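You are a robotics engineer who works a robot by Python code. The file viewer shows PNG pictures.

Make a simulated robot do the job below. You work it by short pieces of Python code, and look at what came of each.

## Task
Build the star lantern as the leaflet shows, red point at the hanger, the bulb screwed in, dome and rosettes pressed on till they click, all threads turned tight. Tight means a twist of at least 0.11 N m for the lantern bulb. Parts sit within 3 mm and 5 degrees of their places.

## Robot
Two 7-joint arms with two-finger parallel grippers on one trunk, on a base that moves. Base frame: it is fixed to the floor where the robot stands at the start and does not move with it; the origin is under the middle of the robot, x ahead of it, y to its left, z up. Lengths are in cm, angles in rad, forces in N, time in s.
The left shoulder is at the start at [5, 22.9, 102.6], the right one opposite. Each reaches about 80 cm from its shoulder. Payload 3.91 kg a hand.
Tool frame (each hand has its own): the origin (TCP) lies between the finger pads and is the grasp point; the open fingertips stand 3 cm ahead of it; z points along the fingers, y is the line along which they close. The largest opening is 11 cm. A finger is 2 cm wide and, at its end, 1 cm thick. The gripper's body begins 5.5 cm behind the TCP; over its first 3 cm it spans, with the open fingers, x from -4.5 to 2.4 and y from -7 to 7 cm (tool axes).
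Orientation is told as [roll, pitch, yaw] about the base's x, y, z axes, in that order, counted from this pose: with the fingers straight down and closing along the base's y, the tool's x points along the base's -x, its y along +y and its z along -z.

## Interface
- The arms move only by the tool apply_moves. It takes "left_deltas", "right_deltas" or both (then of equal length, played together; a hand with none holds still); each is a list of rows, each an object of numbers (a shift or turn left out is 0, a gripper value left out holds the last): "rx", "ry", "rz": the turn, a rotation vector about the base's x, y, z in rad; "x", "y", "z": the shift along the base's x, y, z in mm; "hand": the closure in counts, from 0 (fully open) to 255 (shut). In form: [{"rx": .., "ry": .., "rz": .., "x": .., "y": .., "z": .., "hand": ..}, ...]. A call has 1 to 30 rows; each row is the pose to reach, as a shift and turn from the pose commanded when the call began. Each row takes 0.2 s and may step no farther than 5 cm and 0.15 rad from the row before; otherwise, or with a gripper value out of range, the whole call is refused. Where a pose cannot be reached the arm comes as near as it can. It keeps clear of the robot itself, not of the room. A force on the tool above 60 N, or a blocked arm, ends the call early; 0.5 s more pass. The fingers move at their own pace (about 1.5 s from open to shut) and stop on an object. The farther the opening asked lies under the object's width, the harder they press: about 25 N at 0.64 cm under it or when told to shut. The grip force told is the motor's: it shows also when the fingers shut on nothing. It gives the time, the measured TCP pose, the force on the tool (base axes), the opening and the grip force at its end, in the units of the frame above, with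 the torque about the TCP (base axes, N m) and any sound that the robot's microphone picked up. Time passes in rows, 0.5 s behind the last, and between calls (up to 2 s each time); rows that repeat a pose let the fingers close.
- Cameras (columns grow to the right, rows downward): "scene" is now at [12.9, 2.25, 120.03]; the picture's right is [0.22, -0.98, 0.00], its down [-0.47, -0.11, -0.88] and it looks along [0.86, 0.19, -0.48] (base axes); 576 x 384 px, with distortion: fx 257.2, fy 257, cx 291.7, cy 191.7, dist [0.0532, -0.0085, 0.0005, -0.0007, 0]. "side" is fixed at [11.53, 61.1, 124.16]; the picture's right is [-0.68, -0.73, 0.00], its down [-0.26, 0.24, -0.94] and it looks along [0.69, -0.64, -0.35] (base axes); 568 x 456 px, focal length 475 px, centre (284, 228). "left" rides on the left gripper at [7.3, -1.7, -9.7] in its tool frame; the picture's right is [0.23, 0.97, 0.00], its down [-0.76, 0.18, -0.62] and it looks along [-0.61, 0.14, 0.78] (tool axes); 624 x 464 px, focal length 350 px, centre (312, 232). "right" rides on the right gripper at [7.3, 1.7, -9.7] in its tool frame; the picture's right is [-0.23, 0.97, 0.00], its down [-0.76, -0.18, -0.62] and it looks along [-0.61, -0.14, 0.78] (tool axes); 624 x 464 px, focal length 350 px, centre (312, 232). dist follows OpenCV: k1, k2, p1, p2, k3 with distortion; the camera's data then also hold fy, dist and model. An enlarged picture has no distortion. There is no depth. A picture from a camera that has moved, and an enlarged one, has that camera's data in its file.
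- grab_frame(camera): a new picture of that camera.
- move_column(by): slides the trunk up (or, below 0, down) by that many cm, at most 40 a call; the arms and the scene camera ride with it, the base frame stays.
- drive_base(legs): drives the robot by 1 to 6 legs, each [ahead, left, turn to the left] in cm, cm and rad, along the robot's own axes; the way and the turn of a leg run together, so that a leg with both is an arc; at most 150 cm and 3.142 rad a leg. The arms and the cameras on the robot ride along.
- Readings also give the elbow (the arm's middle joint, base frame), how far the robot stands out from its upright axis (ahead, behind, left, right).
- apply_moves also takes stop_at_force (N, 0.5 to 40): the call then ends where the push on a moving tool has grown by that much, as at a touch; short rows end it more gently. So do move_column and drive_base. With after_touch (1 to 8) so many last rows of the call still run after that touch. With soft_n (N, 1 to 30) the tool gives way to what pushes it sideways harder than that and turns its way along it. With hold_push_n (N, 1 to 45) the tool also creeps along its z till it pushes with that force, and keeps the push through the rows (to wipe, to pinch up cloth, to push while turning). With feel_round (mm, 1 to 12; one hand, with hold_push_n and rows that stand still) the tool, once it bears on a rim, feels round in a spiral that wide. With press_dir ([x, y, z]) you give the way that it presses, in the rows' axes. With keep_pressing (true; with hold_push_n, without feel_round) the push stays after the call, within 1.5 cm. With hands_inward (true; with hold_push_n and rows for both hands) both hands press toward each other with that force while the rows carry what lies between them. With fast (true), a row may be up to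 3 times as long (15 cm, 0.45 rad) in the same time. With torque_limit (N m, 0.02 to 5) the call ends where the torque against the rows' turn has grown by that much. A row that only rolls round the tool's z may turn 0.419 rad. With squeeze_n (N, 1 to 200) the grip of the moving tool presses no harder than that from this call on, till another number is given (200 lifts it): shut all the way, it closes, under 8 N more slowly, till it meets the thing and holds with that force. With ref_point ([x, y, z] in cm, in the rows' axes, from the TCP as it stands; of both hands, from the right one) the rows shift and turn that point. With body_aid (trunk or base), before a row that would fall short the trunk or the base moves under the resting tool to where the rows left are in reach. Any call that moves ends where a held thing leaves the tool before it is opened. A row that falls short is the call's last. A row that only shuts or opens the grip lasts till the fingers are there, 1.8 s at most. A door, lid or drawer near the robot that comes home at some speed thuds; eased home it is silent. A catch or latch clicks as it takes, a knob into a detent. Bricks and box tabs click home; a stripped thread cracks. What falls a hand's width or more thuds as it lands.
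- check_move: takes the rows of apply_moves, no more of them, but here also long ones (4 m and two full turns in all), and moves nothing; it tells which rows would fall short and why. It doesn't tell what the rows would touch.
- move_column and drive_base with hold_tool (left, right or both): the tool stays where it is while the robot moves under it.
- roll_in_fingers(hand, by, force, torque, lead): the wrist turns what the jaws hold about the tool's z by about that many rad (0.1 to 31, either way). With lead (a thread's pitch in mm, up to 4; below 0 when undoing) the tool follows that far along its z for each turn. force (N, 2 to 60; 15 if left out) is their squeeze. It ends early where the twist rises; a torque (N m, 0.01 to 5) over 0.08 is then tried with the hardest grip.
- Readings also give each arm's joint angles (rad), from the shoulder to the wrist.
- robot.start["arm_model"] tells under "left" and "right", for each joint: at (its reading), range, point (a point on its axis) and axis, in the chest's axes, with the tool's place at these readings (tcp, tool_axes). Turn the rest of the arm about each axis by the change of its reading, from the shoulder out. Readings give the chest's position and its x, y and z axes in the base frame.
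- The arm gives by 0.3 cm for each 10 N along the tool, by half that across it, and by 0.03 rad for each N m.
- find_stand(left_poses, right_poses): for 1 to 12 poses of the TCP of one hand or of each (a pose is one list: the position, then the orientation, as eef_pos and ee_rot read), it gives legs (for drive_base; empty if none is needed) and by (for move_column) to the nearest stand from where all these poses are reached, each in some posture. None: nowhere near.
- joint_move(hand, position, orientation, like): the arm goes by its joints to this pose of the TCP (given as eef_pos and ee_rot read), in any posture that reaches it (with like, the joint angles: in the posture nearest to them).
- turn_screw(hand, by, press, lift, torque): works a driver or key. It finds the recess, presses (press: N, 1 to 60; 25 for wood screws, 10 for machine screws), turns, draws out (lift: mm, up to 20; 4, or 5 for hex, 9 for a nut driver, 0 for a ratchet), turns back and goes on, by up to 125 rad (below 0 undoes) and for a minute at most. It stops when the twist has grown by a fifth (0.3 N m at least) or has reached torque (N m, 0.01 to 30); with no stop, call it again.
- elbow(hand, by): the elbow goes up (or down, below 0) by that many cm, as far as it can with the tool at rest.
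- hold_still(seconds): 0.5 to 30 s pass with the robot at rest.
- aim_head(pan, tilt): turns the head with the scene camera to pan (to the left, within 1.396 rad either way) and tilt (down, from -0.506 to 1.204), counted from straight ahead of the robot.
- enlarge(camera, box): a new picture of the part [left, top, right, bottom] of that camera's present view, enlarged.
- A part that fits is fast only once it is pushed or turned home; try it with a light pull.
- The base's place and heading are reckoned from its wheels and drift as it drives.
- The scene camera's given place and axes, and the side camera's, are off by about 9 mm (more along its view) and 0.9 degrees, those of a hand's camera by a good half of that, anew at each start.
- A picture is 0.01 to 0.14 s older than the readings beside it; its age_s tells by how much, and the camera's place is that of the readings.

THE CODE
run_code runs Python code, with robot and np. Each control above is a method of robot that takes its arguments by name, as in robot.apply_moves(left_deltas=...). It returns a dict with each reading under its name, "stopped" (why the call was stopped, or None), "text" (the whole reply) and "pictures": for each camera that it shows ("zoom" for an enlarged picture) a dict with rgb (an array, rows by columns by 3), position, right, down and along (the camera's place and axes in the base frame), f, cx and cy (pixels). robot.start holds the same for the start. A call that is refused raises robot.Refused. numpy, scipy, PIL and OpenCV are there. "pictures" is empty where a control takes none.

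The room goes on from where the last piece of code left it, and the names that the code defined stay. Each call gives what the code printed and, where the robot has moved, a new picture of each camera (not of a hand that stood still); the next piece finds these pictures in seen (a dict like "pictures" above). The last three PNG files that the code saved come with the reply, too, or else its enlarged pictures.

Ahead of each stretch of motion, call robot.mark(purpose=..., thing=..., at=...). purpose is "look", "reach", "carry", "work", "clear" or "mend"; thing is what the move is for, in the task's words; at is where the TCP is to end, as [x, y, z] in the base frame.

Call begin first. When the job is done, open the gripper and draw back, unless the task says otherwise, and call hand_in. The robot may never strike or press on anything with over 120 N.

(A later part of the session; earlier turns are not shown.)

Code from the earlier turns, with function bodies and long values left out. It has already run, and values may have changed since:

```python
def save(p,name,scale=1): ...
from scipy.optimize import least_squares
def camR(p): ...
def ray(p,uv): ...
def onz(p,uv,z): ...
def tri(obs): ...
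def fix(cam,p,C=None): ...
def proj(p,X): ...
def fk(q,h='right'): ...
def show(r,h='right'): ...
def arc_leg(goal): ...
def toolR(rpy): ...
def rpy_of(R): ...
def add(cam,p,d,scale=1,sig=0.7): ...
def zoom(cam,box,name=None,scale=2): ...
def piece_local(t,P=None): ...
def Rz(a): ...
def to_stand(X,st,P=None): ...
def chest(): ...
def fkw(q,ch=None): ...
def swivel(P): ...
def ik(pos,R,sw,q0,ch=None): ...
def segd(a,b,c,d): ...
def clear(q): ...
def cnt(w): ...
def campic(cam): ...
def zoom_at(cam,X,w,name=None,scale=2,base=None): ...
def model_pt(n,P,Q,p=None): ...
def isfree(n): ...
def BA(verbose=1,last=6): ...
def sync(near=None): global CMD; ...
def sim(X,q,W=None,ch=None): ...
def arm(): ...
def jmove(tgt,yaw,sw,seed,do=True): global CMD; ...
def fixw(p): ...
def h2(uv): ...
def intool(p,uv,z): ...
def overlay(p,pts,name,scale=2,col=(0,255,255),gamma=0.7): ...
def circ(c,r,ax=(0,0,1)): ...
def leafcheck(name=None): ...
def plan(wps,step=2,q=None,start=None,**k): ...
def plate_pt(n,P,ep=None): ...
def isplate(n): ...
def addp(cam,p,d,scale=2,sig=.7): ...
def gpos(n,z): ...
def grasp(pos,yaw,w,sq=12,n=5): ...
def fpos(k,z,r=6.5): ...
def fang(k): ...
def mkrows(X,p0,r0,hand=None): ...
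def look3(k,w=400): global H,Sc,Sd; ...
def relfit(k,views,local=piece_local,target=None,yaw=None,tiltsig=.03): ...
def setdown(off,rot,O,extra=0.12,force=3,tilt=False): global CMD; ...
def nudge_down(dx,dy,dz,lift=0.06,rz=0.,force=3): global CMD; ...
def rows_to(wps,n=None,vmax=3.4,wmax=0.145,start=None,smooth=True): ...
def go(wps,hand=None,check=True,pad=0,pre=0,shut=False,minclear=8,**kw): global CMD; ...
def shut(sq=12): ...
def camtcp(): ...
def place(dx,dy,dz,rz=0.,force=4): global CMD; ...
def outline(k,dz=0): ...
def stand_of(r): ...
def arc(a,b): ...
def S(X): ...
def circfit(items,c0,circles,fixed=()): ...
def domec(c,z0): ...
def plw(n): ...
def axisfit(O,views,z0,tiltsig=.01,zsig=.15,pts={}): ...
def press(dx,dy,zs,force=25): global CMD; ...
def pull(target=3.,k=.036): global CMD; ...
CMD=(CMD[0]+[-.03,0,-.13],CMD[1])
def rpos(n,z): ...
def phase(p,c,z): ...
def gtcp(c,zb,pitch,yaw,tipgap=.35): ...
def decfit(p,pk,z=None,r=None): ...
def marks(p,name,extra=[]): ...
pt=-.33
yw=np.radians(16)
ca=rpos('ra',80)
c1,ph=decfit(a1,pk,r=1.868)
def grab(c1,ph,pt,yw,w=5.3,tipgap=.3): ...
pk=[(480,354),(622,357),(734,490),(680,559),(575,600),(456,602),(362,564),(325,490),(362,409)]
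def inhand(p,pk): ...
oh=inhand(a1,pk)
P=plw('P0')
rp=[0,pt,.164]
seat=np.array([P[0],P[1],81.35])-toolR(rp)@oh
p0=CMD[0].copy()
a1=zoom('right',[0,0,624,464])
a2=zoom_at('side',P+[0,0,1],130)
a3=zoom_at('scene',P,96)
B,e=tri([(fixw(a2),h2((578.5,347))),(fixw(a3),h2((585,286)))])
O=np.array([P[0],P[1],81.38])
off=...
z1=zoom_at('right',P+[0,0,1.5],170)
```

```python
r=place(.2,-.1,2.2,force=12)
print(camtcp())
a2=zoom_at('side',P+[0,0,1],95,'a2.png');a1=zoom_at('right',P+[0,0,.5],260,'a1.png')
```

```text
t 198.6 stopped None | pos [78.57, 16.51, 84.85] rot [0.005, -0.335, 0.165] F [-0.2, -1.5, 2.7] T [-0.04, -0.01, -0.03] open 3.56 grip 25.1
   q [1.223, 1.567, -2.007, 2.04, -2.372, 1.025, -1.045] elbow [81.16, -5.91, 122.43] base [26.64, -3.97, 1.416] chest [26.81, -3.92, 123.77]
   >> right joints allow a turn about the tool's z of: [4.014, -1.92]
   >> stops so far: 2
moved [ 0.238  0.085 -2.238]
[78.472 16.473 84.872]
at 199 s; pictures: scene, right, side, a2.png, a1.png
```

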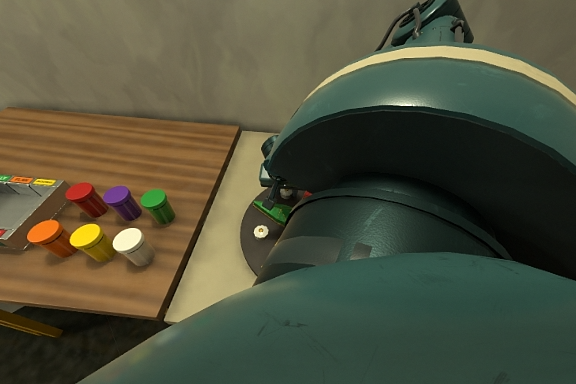

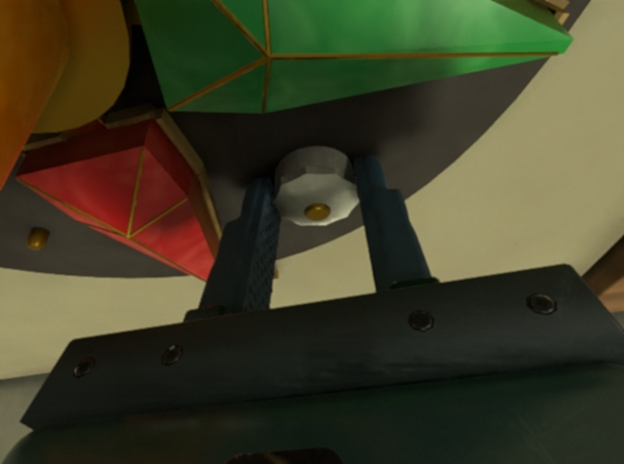

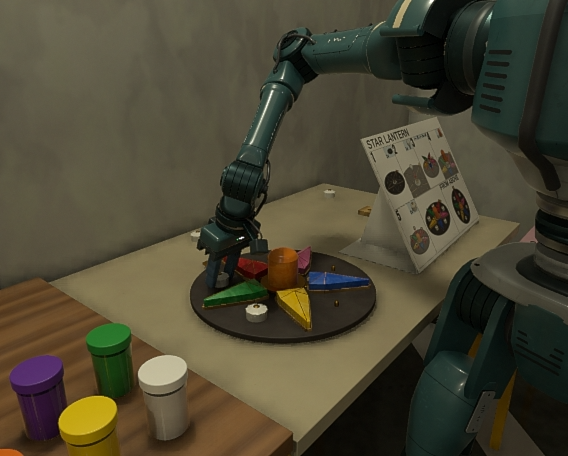

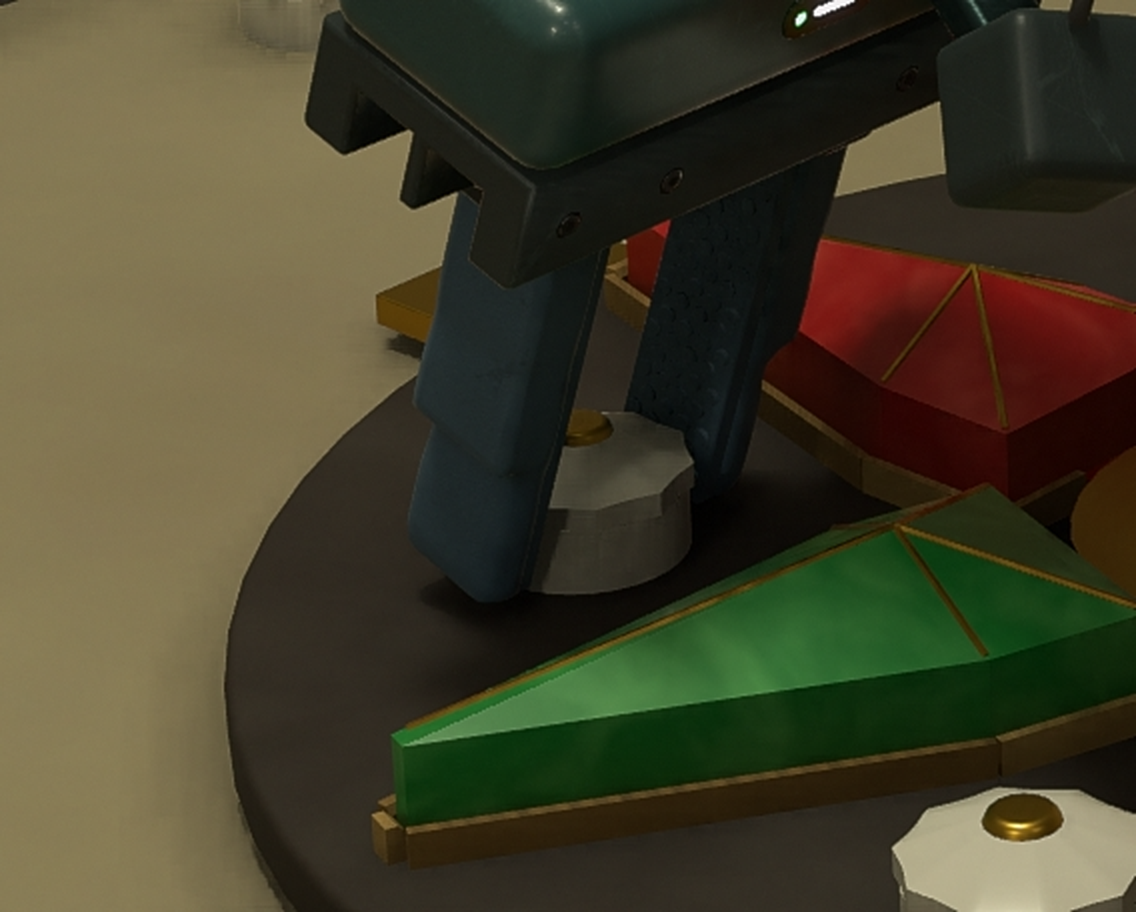

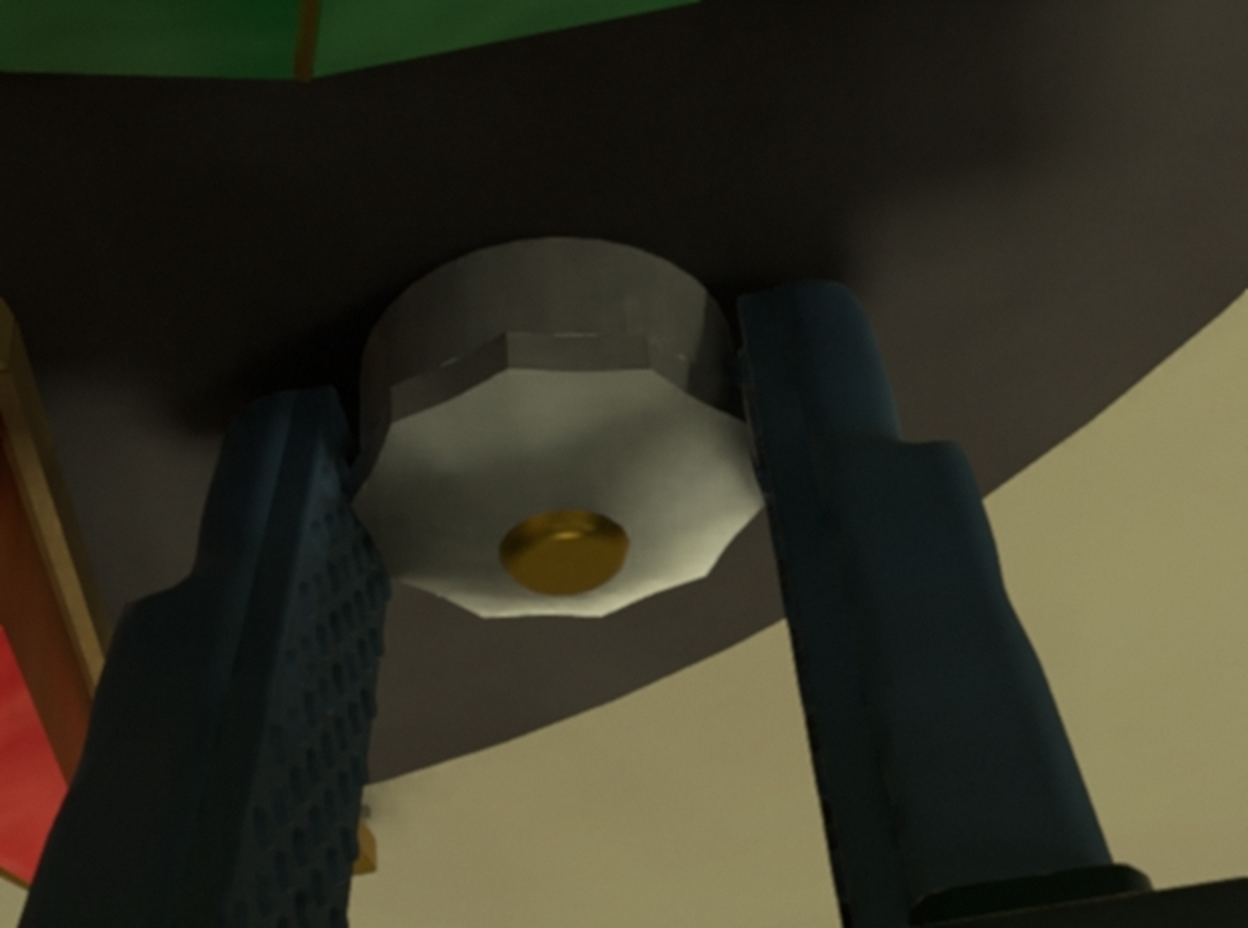

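```python
robot.mark(purpose='work',thing='rosette',at=[float(v) for v in seat])
r=press(0,-.04,[.15,.3,.45,.55])
if 'heard' in r['text']:
    t0=camtcp();r=pull(2.5,.040);print('rose by',camtcp()-t0)
a2=zoom_at('side',P+[0,0,1],95,'a2.png')
```

```text
t 199.7 stopped None | pos [78.47, 16.36, 84.76] rot [0.001, -0.341, 0.166] F [0.5, -2.0, 14.5] T [-0.15, -0.07, -0.01] open 3.56 grip 25.3
   q [1.218, 1.559, -2.007, 2.035, -2.377, 1.026, -1.037] elbow [81.24, -5.35, 122.27] base [26.64, -3.97, 1.416] chest [26.75, -4.0, 123.79]
   >> right joints allow a turn about the tool's z of: [4.014, -1.92]
   >> heard: snap
   >> stops so far: 2
moved [ 0.029 -0.088 -0.092]
t 200.5 stopped None | pos [78.51, 16.33, 84.77] rot [0.0, -0.331, 0.164] F [0.2, 1.5, -5.0] T [-0.04, -0.03, -0.04] open 3.56 grip 24.8
   q [1.218, 1.567, -2.004, 2.04, -2.372, 1.026, -1.044] elbow [81.04, -5.91, 122.47] base [26.63, -3.97, 1.416] chest [26.9, -4.03, 123.74]
   >> right joints allow a turn about the tool's z of: [4.014, -1.92]
   >> stops so far: 2
rose by [-0.02   0.004 -0.011]
at 201 s; pictures: scene, side, a2.png
```

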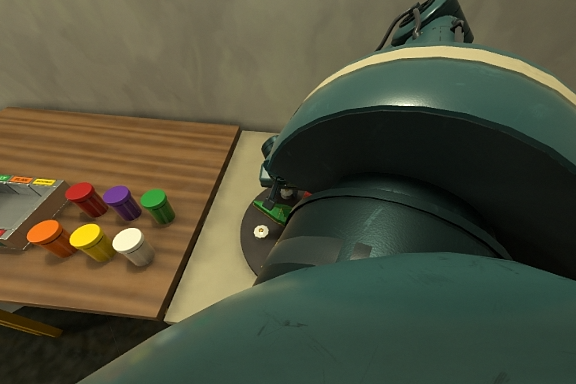

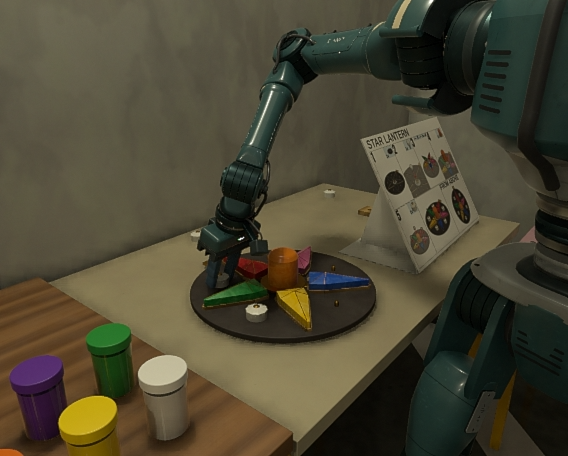

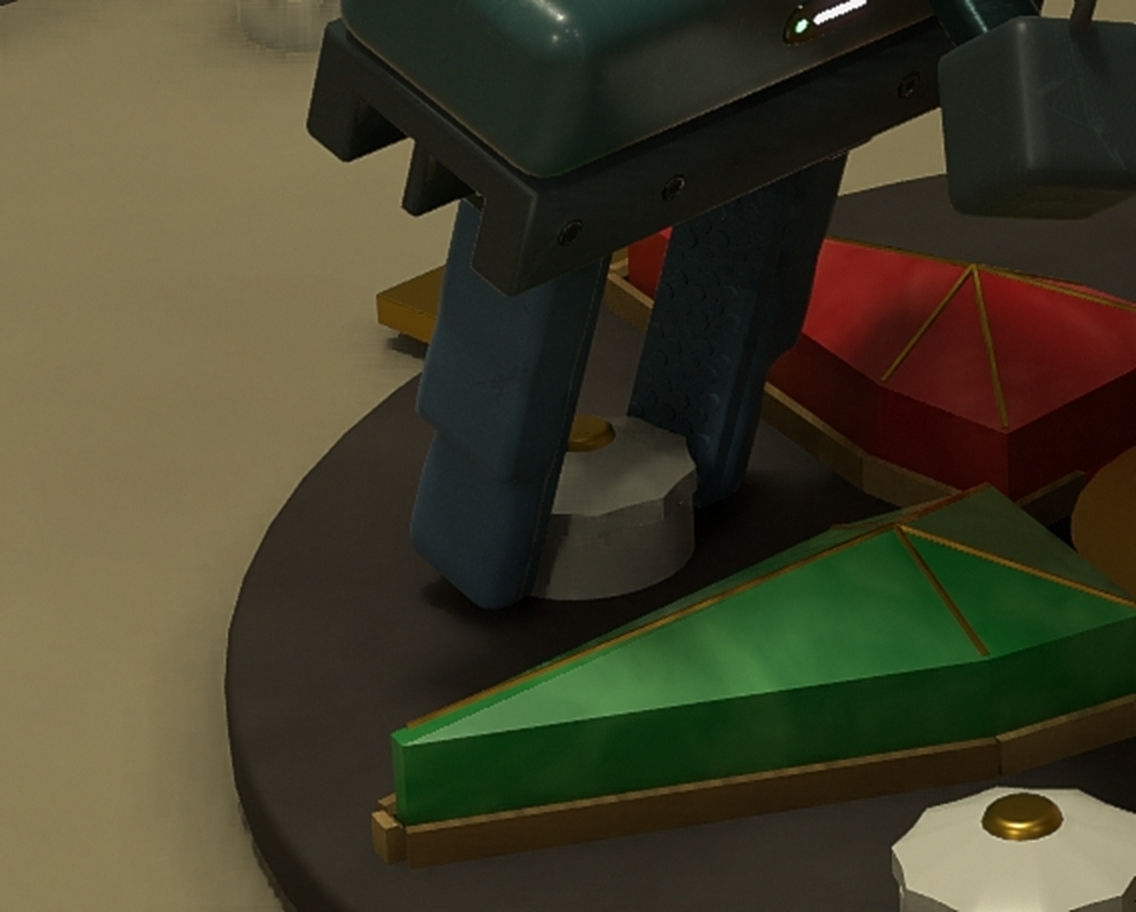

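```python
pt=-.17;yw=np.radians(4);ca=np.array([104.6,5.83,80]);tg=gtcp(ca,79.95,pt,yw,.3);print(tg)
W=[(CMD[0]+[0,0,4.4],CMD[1]),([85,14,90.8],[0,-.29,.14]),([99.5,7.5,89.8],[0,-.19,.08]),(tg+[-.2,0,2.9],[0,pt,yw])]
q=plan(W)
robot.mark(purpose='clear',thing='rosette',at=[float(v) for v in W[0][0]])
r=robot.apply_moves(right_deltas=[dict(hand=cnt(5.3))]);show(r)
robot.mark(purpose='reach',thing='rosette',at=[float(v) for v in tg])
r=go(W)
a1=zoom_at('right',[ca[0],ca[1],82],260,'a1.png'); a2=zoom_at('side',[ca[0],ca[1],83],95,'a2.png');print(camtcp())
```

```text
[104.185   5.801  83.376]
1 [78.5 16.3 86.7  0.2] [ 1.25  1.61 -1.97  2.08 -2.33  1.07 -1.1 ] 0.000 [ 81.  -7. 123.] sw 1.12 [18.8 18.9 30. ]
3 [81.3 15.3 89.9  0.2] [ 1.3   1.74 -1.9   2.08 -2.21  1.09 -1.29] 0.000 [ 80. -11. 124.] sw 1.18 [18.6 18.4 29.3]
5 [87.  13.1 90.6  0.1] [ 1.31  1.82 -1.87  1.93 -2.04  1.01 -1.55] 0.000 [ 80. -13. 125.] sw 1.17 [18.6 18.2 28.8]
7 [92.7 10.5 90.3  0.1] [ 1.31  1.85 -1.88  1.72 -1.86  0.93 -1.81] 0.000 [ 79. -14. 125.] sw 1.12 [18.6 18.5 29.5]
9 [98.4  8.  89.6  0.1] [ 1.33  1.81 -1.92  1.46 -1.64  0.88 -2.09] 0.000 [ 80. -13. 124.] sw 1.07 [18.4 19.  31.6]
11 [102.5   6.4  87.4   0.1] [ 1.34  1.71 -2.05  1.19 -1.39  0.81 -2.33] 0.000 [ 80. -10. 123.] sw 0.94 [18.3 19.4 33.9]
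13 [104.    5.8  86.3   0.1] [ 1.32  1.64 -2.12  1.07 -1.24  0.77 -2.44] 0.000 [ 81.  -8. 123.] sw 0.84 [18.5 19.6 34.9]
every row is in reach
t 201.7 stopped None | pos [78.66, 16.36, 84.74] rot [0.0, -0.331, 0.164] F [0.0, -0.8, -0.1] T [0.0, -0.05, 0.01] open 5.27 grip 0.1
   q [1.216, 1.566, -2.004, 2.037, -2.37, 1.025, -1.045] elbow [81.04, -5.91, 122.47] base [26.64, -3.97, 1.416] chest [26.85, -4.06, 123.76]
   >> left_mean force: [0.09, 0.09, 0.05]
   >> right_mean force: [-0.01, 0.28, -0.04]
   >> right joints allow a turn about the tool's z of: [4.014, -1.92]
   >> stops so far: 2
rows 13 sim clear [18.3 18.2 28.8] end q [ 1.32  1.64 -2.12  1.07 -1.24  0.77 -2.44]
t 204.9 stopped None | pos [104.24, 5.59, 86.3] rot [0.004, -0.169, 0.074] F [-0.5, -0.2, 0.7] T [-0.01, 0.05, 0.01] open 5.27 grip 0.1
   q [1.241, 1.639, -2.053, 1.061, -1.206, 0.759, -2.468] elbow [80.86, -7.72, 123.02] base [26.63, -3.97, 1.416] chest [26.85, -4.07, 123.75]
   >> right joints allow a turn about the tool's z of: [5.411, -0.524]
   >> stops so far: 2
[104.133   5.825  86.328]
at 205 s; pictures: scene, right, side, a1.png, a2.png
```

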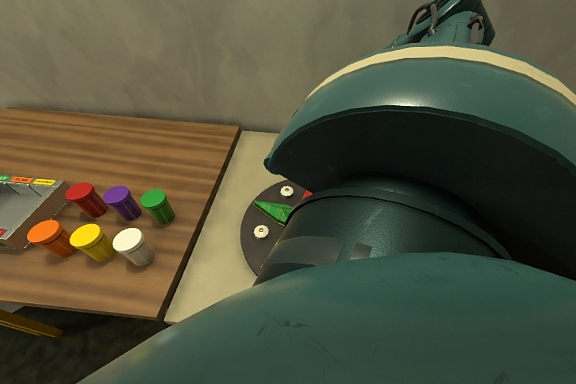

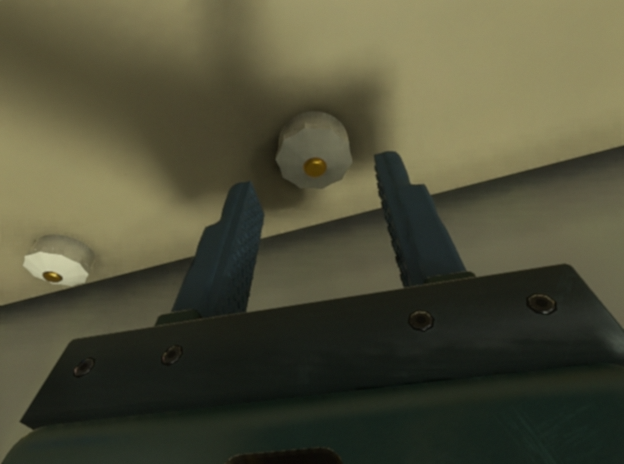

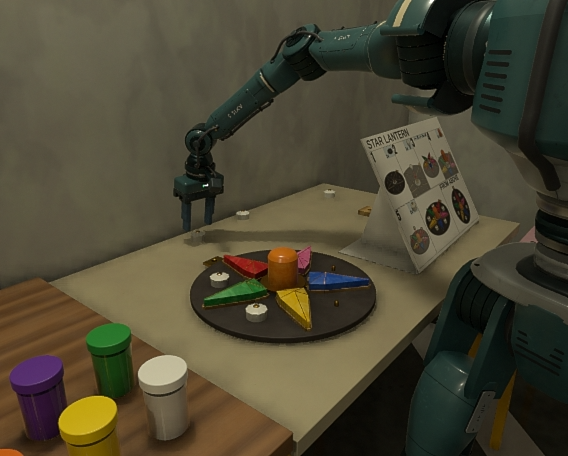

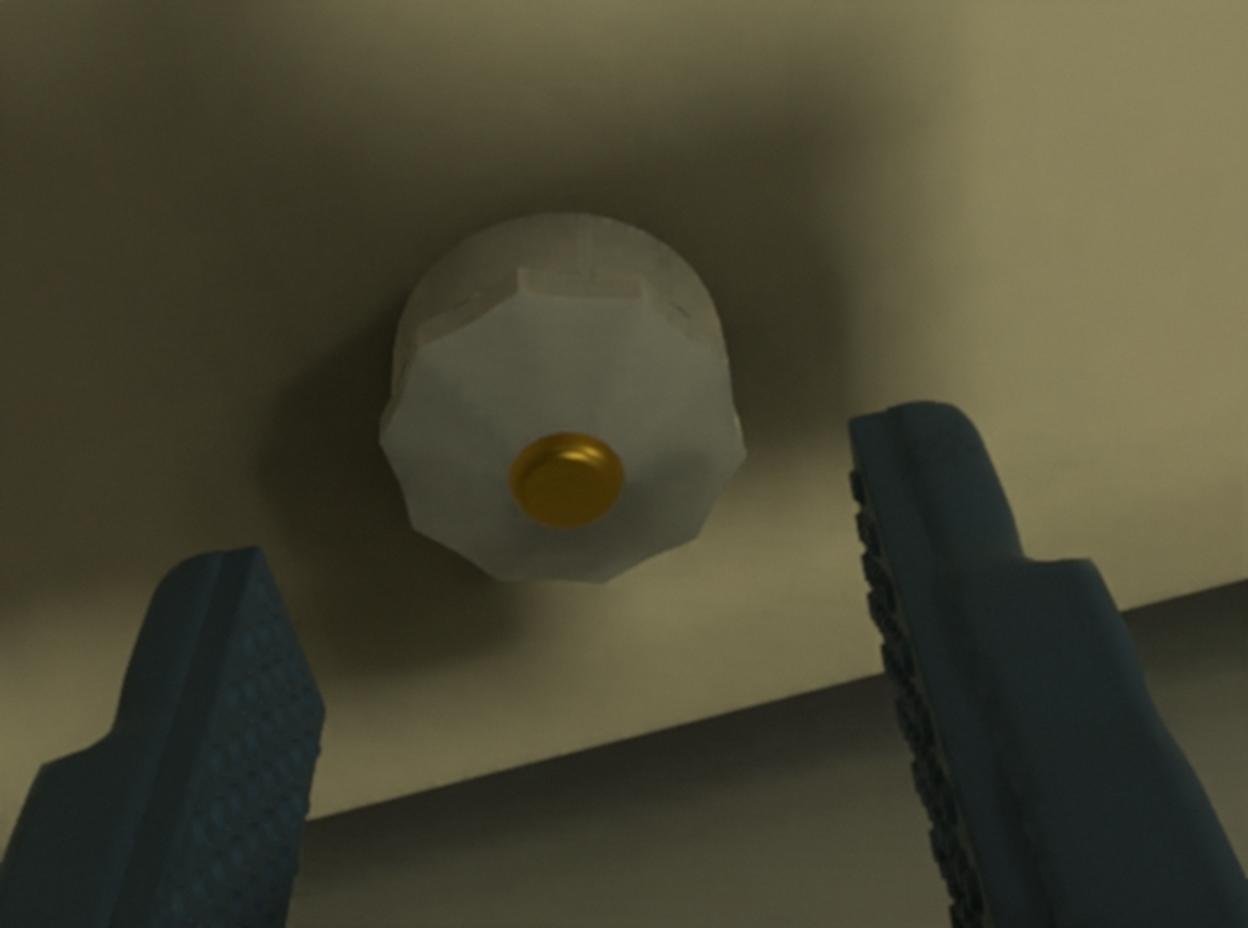

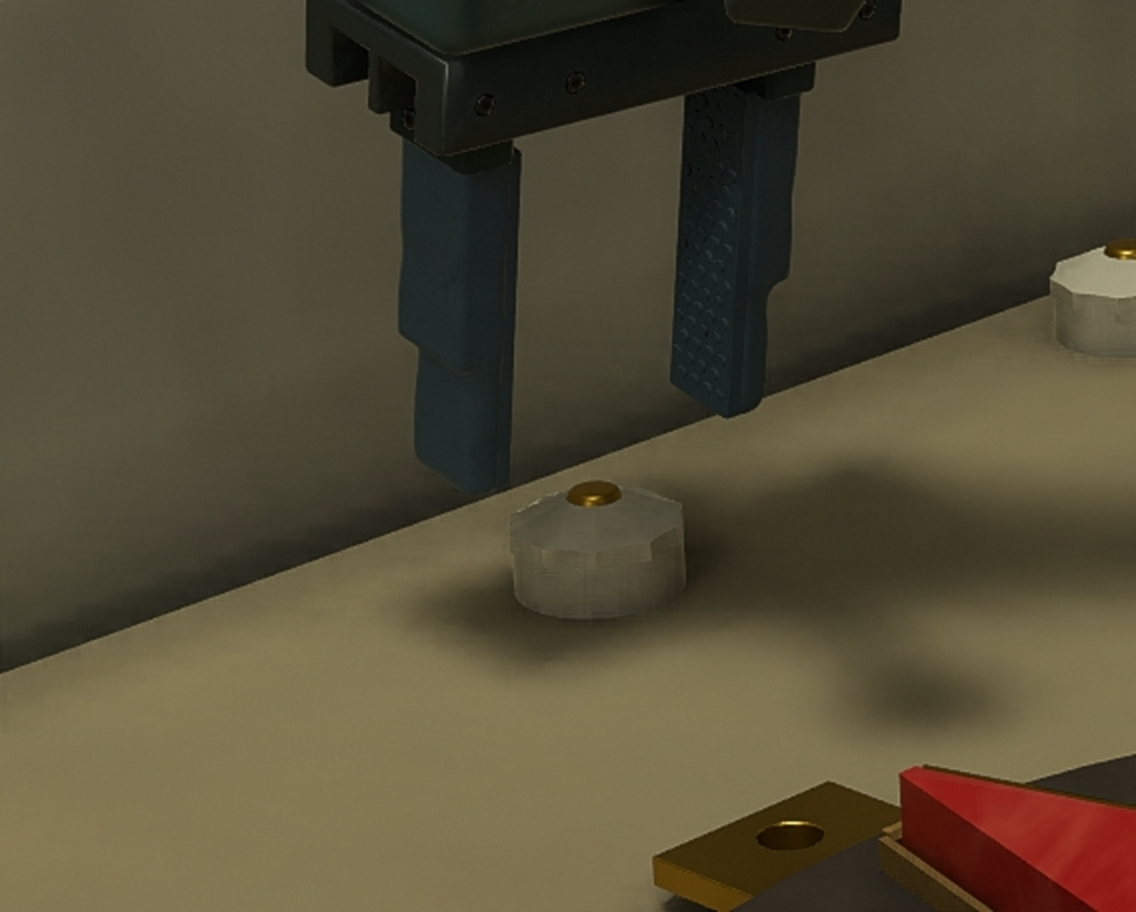

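```python
pk=[(519,291),(641,299),(730,366),(746,454),(698,538),(604,583),(498,579),(413,527),(379,440),(419,348)]
c1,ph=decfit(a1,pk,r=1.868)
r=grab(c1,ph,pt,yw,tipgap=.35)
print(camtcp())
a1=zoom_at('right',[ca[0],ca[1],81.5],260,'a1.png')
```

```text
decagon c [104.642   5.866] r 1.868 z 81.28 phase 4.2 rms 0.008
target [104.129   5.821  83.34 ] yaw 0.07328452501078342 from [103.985   5.801  86.276] err [0.149 0.024 0.052]
rows 4 sim clear [18.7 19.9 35. ] end q [ 1.18  1.54 -2.14  0.98 -1.03  0.67 -2.54]
t 207.0 stopped None | pos [104.24, 5.84, 83.31] rot [0.005, -0.17, 0.071] F [-0.1, 0.7, 0.1] T [0.01, 0.01, 0.0] open 3.57 grip 25.3
   q [1.162, 1.545, -2.129, 0.974, -1.023, 0.667, -2.548] elbow [80.94, -5.5, 121.87] base [26.63, -3.97, 1.416] chest [26.86, -4.06, 123.75]
   >> right joints allow a turn about the tool's z of: [5.585, -0.349]
   >> stops so far: 2
[104.207   5.805  83.378]
at 207 s; pictures: scene, right, side, a1.png
```

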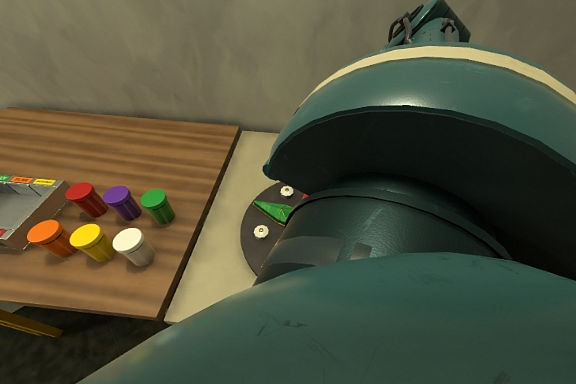

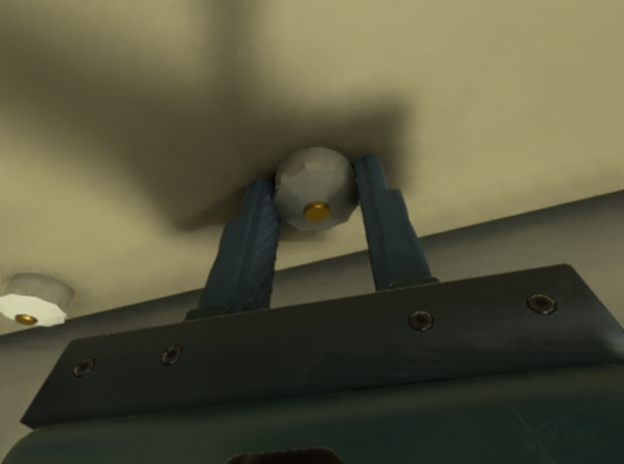

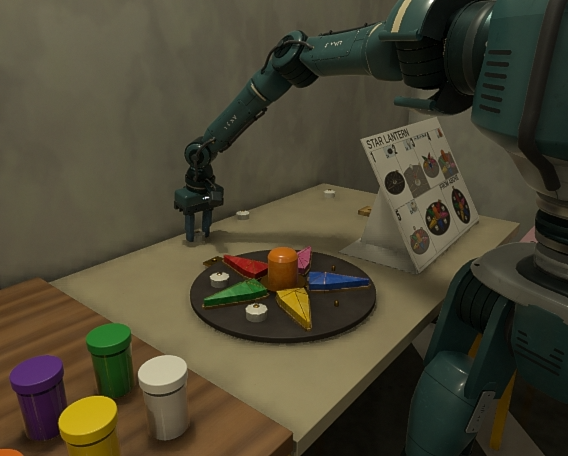

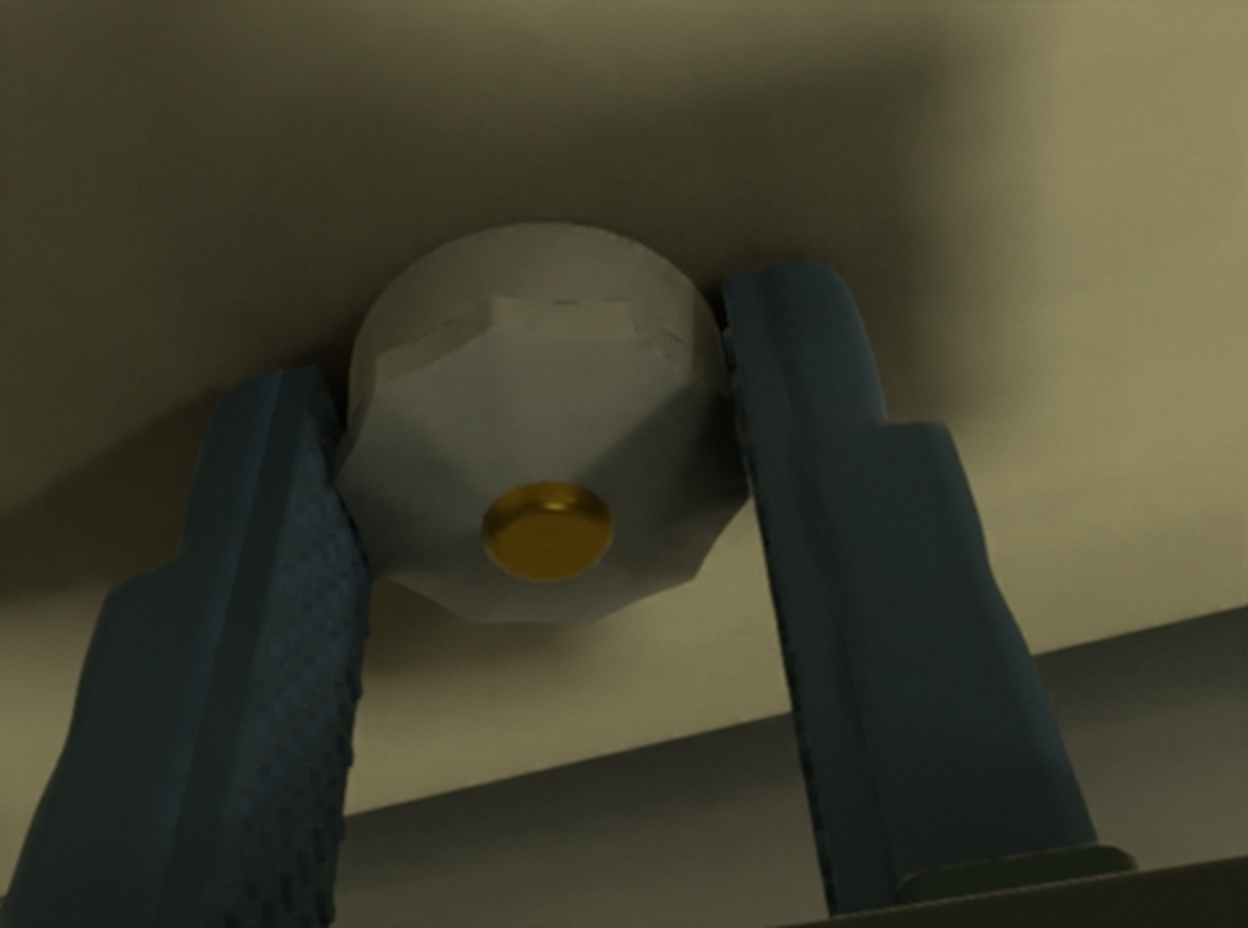

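```python
pk=[(492,326),(634,334),(749,495),(695,578),(589,623),(468,621),(376,577),(335,485),(379,386)]
oh=inhand(a1,pk)
P=plw('P4')
rp=[0,pt,.164];seat=np.array([P[0],P[1],81.35])-toolR(rp)@oh;print(seat)
robot.mark(purpose='carry',thing='rosette',at=[float(v) for v in seat])
p0=CMD[0].copy()
r=go([(p0+[-.6,0,3.5],[0,pt,.08]),([92,3.6,89.5],[0,pt,.13]),(seat+[1.5,0,4.4],rp),(seat+[.08,0,3.6],rp),(seat+[.08,0,2.7],rp)])
a1=zoom('right',[0,0,624,464]); a2=zoom_at('side',P+[0,0,1],130);z1=zoom_at('right',P+[0,0,1.5],170)
marks(a1,'o1.png');marks(a2,'o2.png');overlay(z1,[],'o3.png',gamma=.5)
print(camtcp(),CMD[0])
```

```text
decagon c [104.691   5.726] r 1.868 z 81.34 phase 4.8 rms 0.014
bottom centre in tool [ 0.115 -0.114  3.49 ] tips above bottom 0.34
[81.056  2.469 84.809]
rows 11 sim clear [18.6 13.  17.5] end q [ 1.15  2.04 -2.02  2.13 -2.14  0.77 -1.54]
t 209.5 stopped None | pos [81.15, 2.52, 87.55] rot [-0.002, -0.167, 0.163] F [-0.6, -0.4, 0.2] T [0.0, -0.01, -0.03] open 3.57 grip 25.1
   q [1.164, 2.051, -2.025, 2.133, -2.136, 0.778, -1.546] elbow [76.41, -18.98, 128.03] base [26.64, -3.97, 1.416] chest [26.87, -4.05, 123.71]
   >> right joints allow a turn about the tool's z of: [5.061, -2.618]
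   >> stops so far: 2
right {'P4': (621, 312), 'T0': (903, 429), 'T4': (191, 208), 'SL0': (1064, 120), 'SL4': (590, 98), 'SR0': (796, 184), 'IL4': (730, 2), 'IR0': (787, 31), 'A0': (967, 221), 'A4': (478, 7)}
side {'P0': (148, 695), 'P4': (576, 489), 'T0': (176, 528), 'T4': (938, 445), 'SL0': (355, 668), 'SL1': (450, 874), 'SL2': (929, 882), 'SL3': (1058, 678), 'SL4': (714, 564), 'SR0': (517, 586), 'SR1': (324, 768), 'SR3': (1064, 795), 'SR4': (934, 600), 'IL0': (455, 707), 'IL1': (578, 834), 'IL2': (885, 812), 'IL3': (922, 675), 'IL4': (667, 617), 'IR0': (616, 623), 'IR1': (449, 732), 'IR2': (632, 845), 'IR3': (919, 791), 'IR4': (890, 654), 'A0': (429, 525), 'A1': (374, 715), 'A2': (803, 793), 'A3': (1073, 631), 'A4': (826, 482)}
[81.089  2.585 87.593] [81.136  2.469 87.509]
at 210 s; pictures: scene, right, side, o1.png, o2.png, o3.png
```

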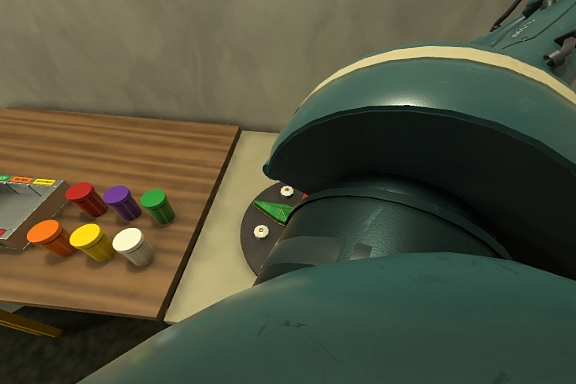

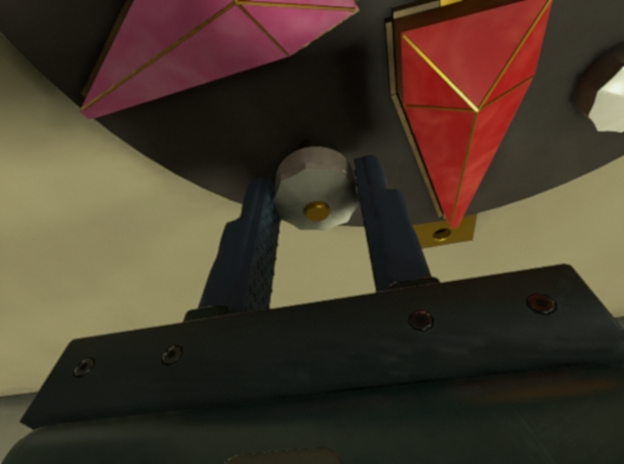

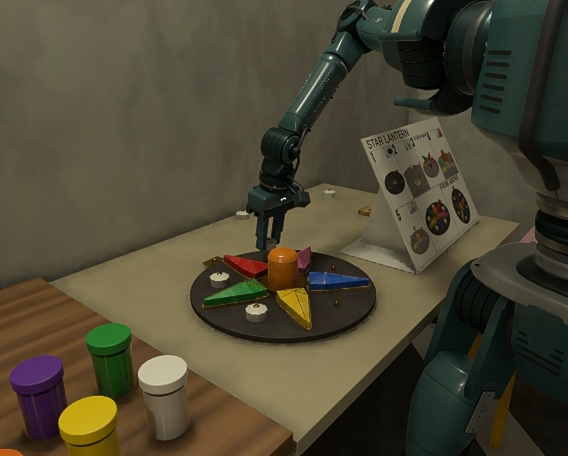

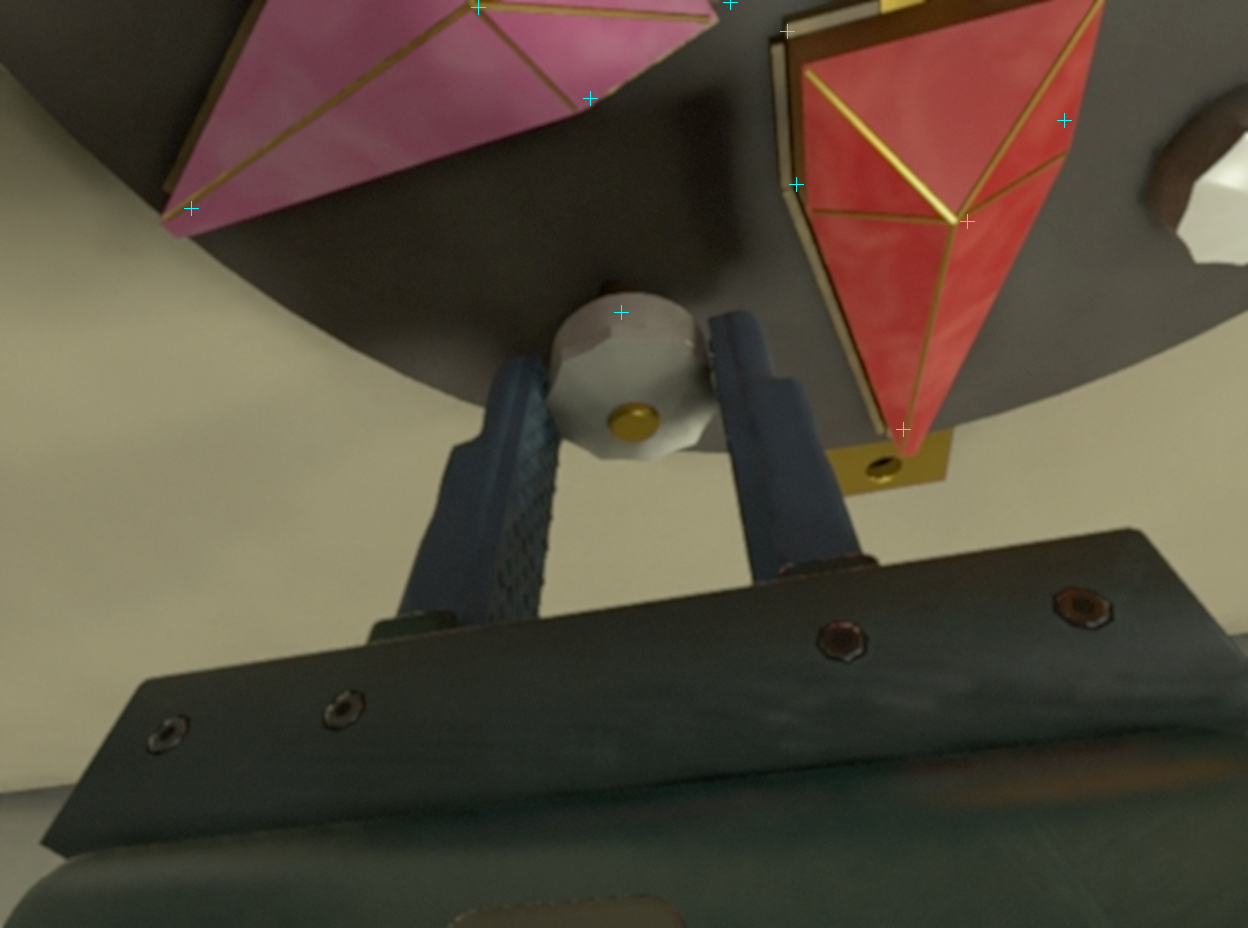

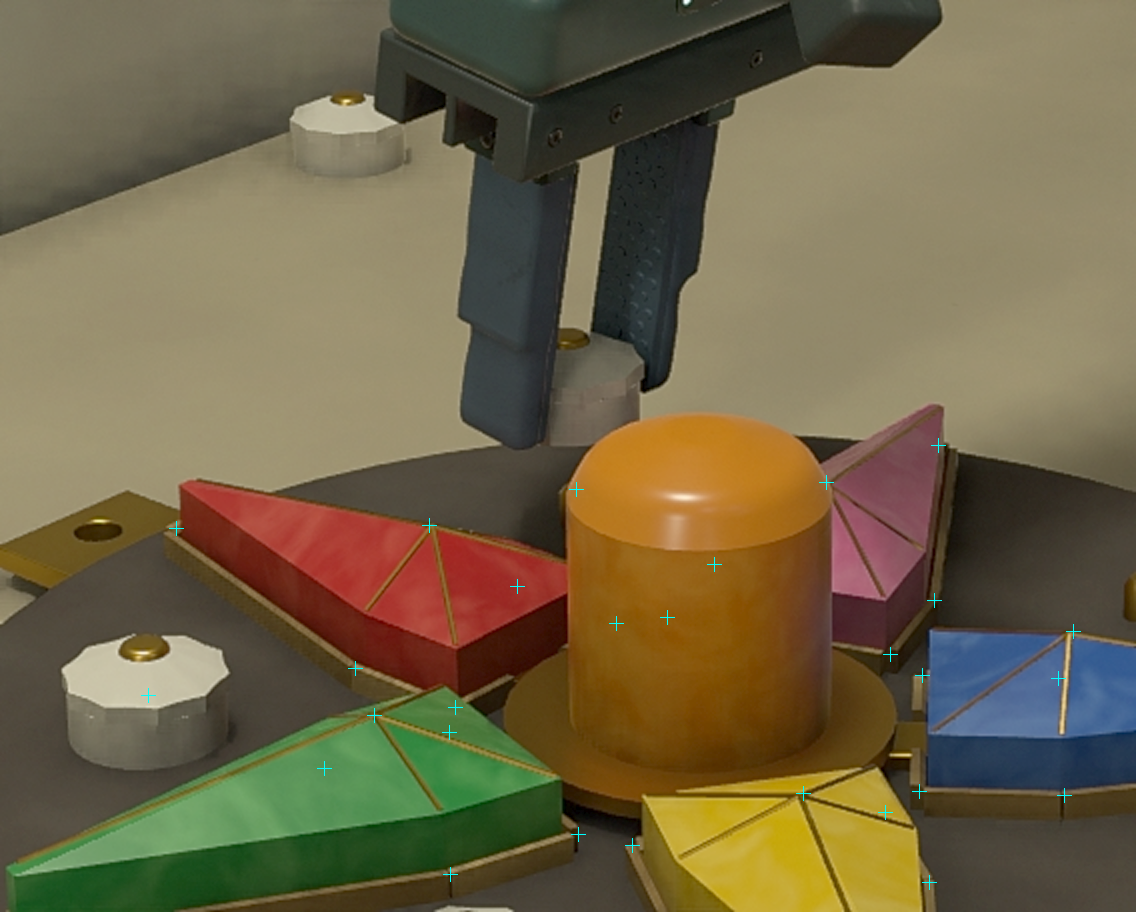

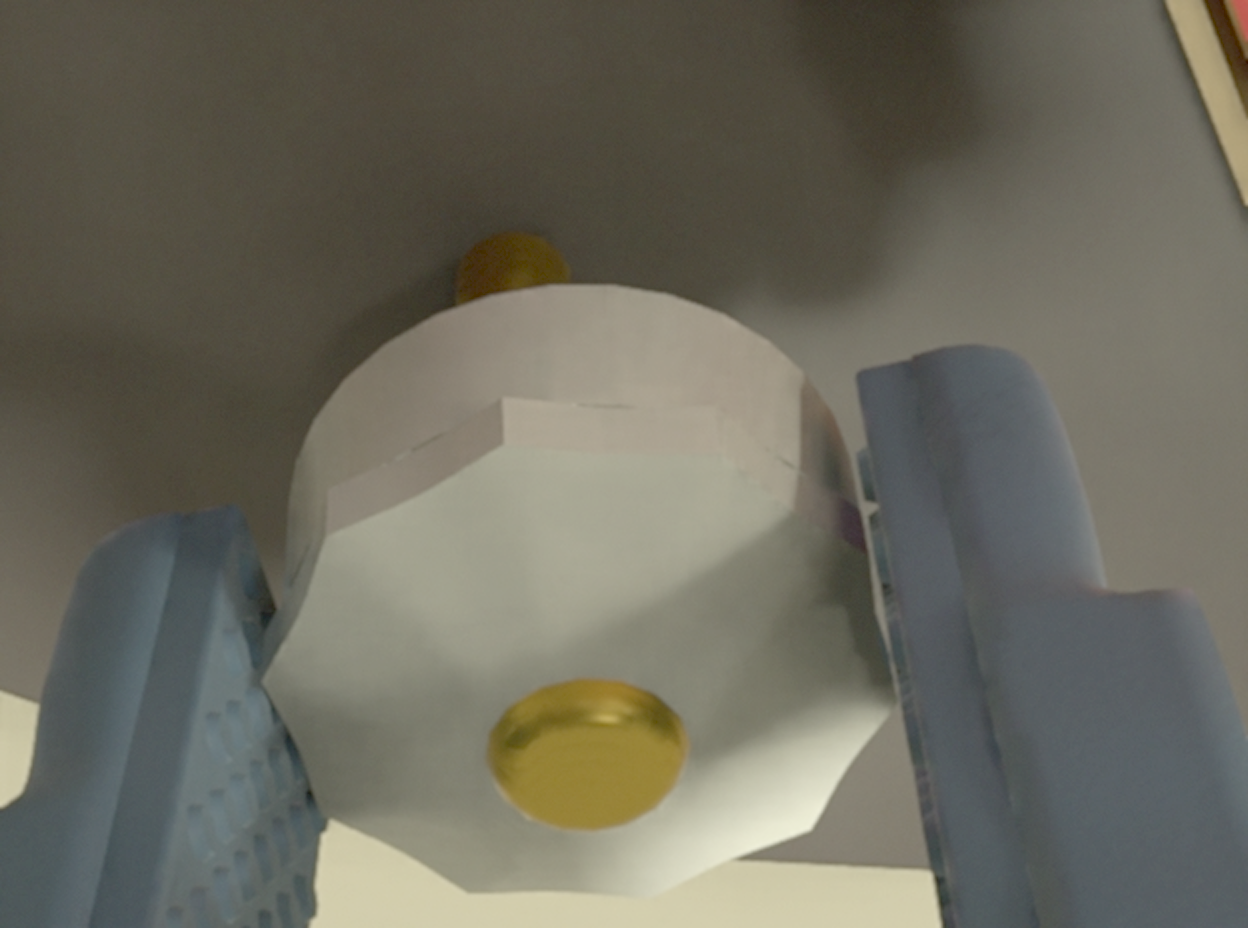

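```python
def pegoff(z1,pk,pegpk,zp=81.38,rpeg=.385):
    c,ph=decfit(z1,pk,r=1.868);q=fixw(z1)
    X=np.array([onz(q,h2(uv),zp) for uv in pegpk])[:,:2]
    s=least_squares(lambda x:np.linalg.norm(X-x,axis=1)-rpeg,c[:2]+.1*(c[:2]-q['position'][:2])/9)
    print('peg',s.x,s.fun.round(3),'offset',c[:2]-s.x,'gap %.2f'%(c[2]-1.42-zp))
pegoff(z1,[(504,445),(721,457),(896,706),(812,830),(650,896),(467,890),(325,821),(262,680),(328,535)],[(459,268),(475,245),(514,233),(548,242),(568,266)])
O=np.array([P[0],P[1],81.38])
off,tl_=axisfit(O,[(a1,{'SR0':(787,190),'IR0':(780,35),'A0':(957,222),'A4':(472,5)},[(1.75,0,[(570,317),(597,298),(635,292),(665,297),(695,317)])],{2.0:(633,422)}),
 (a2,{'P4':(574.5,488),'T0':(175,528),'SL1':(450,874),'SL0':(354,669),'SR3':(1062,795),'A0':(432,528),'A1':(377,716),'A3':(1070,634)},[(1.75,0,[(556,444),(580,444)])],{2.0:(566.5,338)})],2.75)
```

```text
decagon c [81.576  2.586] r 1.868 z 85.58 phase 9.4 rms 0.014
peg [81.57   2.273] [ 0.006  0.004 -0.007  0.001  0.009] offset [0.006 0.313] gap 2.78
right plate {'SR0': 1.8, 'IR0': 0.6, 'A0': 0.9, 'A4': 2.7} part [-0.2  0.5  0.2  0.4  0.1  0.6 -0. ] [ 0.131  0.003 -0.076]
side plate {'P4': 0.3, 'T0': 0.1, 'SL1': 0.5, 'SL0': 0.6, 'SR3': 0.5, 'A0': 2.6, 'A1': 1.9, 'A3': 1.8} part [-0.2 -0.1  1.1  0.8] [-0.029 -0.043 -0.017]
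offset [-0.269  0.322  2.982] tilt [0.001 0.002] sd [0.056 0.041 0.046 0.01  0.01 ]
at 210 s; pictures: none, as the robot has not moved
```

```python
r=place(.13,-.33,2.7,force=12)
print(camtcp())
a2=zoom_at('side',P+[0,0,1],95,'a2.png');a1=zoom_at('right',P+[0,0,.5],260,'a1.png')
```

```text
t 211.2 stopped None | pos [81.18, 2.21, 84.85] rot [0.003, -0.17, 0.163] F [-0.7, 2.2, -0.8] T [0.07, 0.01, 0.01] open 3.57 grip 25.0
   q [1.171, 1.984, -2.121, 2.072, -2.215, 0.698, -1.47] elbow [77.55, -17.24, 127.04] base [26.64, -3.97, 1.416] chest [26.86, -4.04, 123.71]
   >> right joints allow a turn about the tool's z of: [5.061, -2.618]
   >> stops so far: 2
moved [ 0.141 -0.413 -2.701]
[81.229  2.172 84.892]
at 211 s; pictures: scene, right, side, a2.png, a1.png
```

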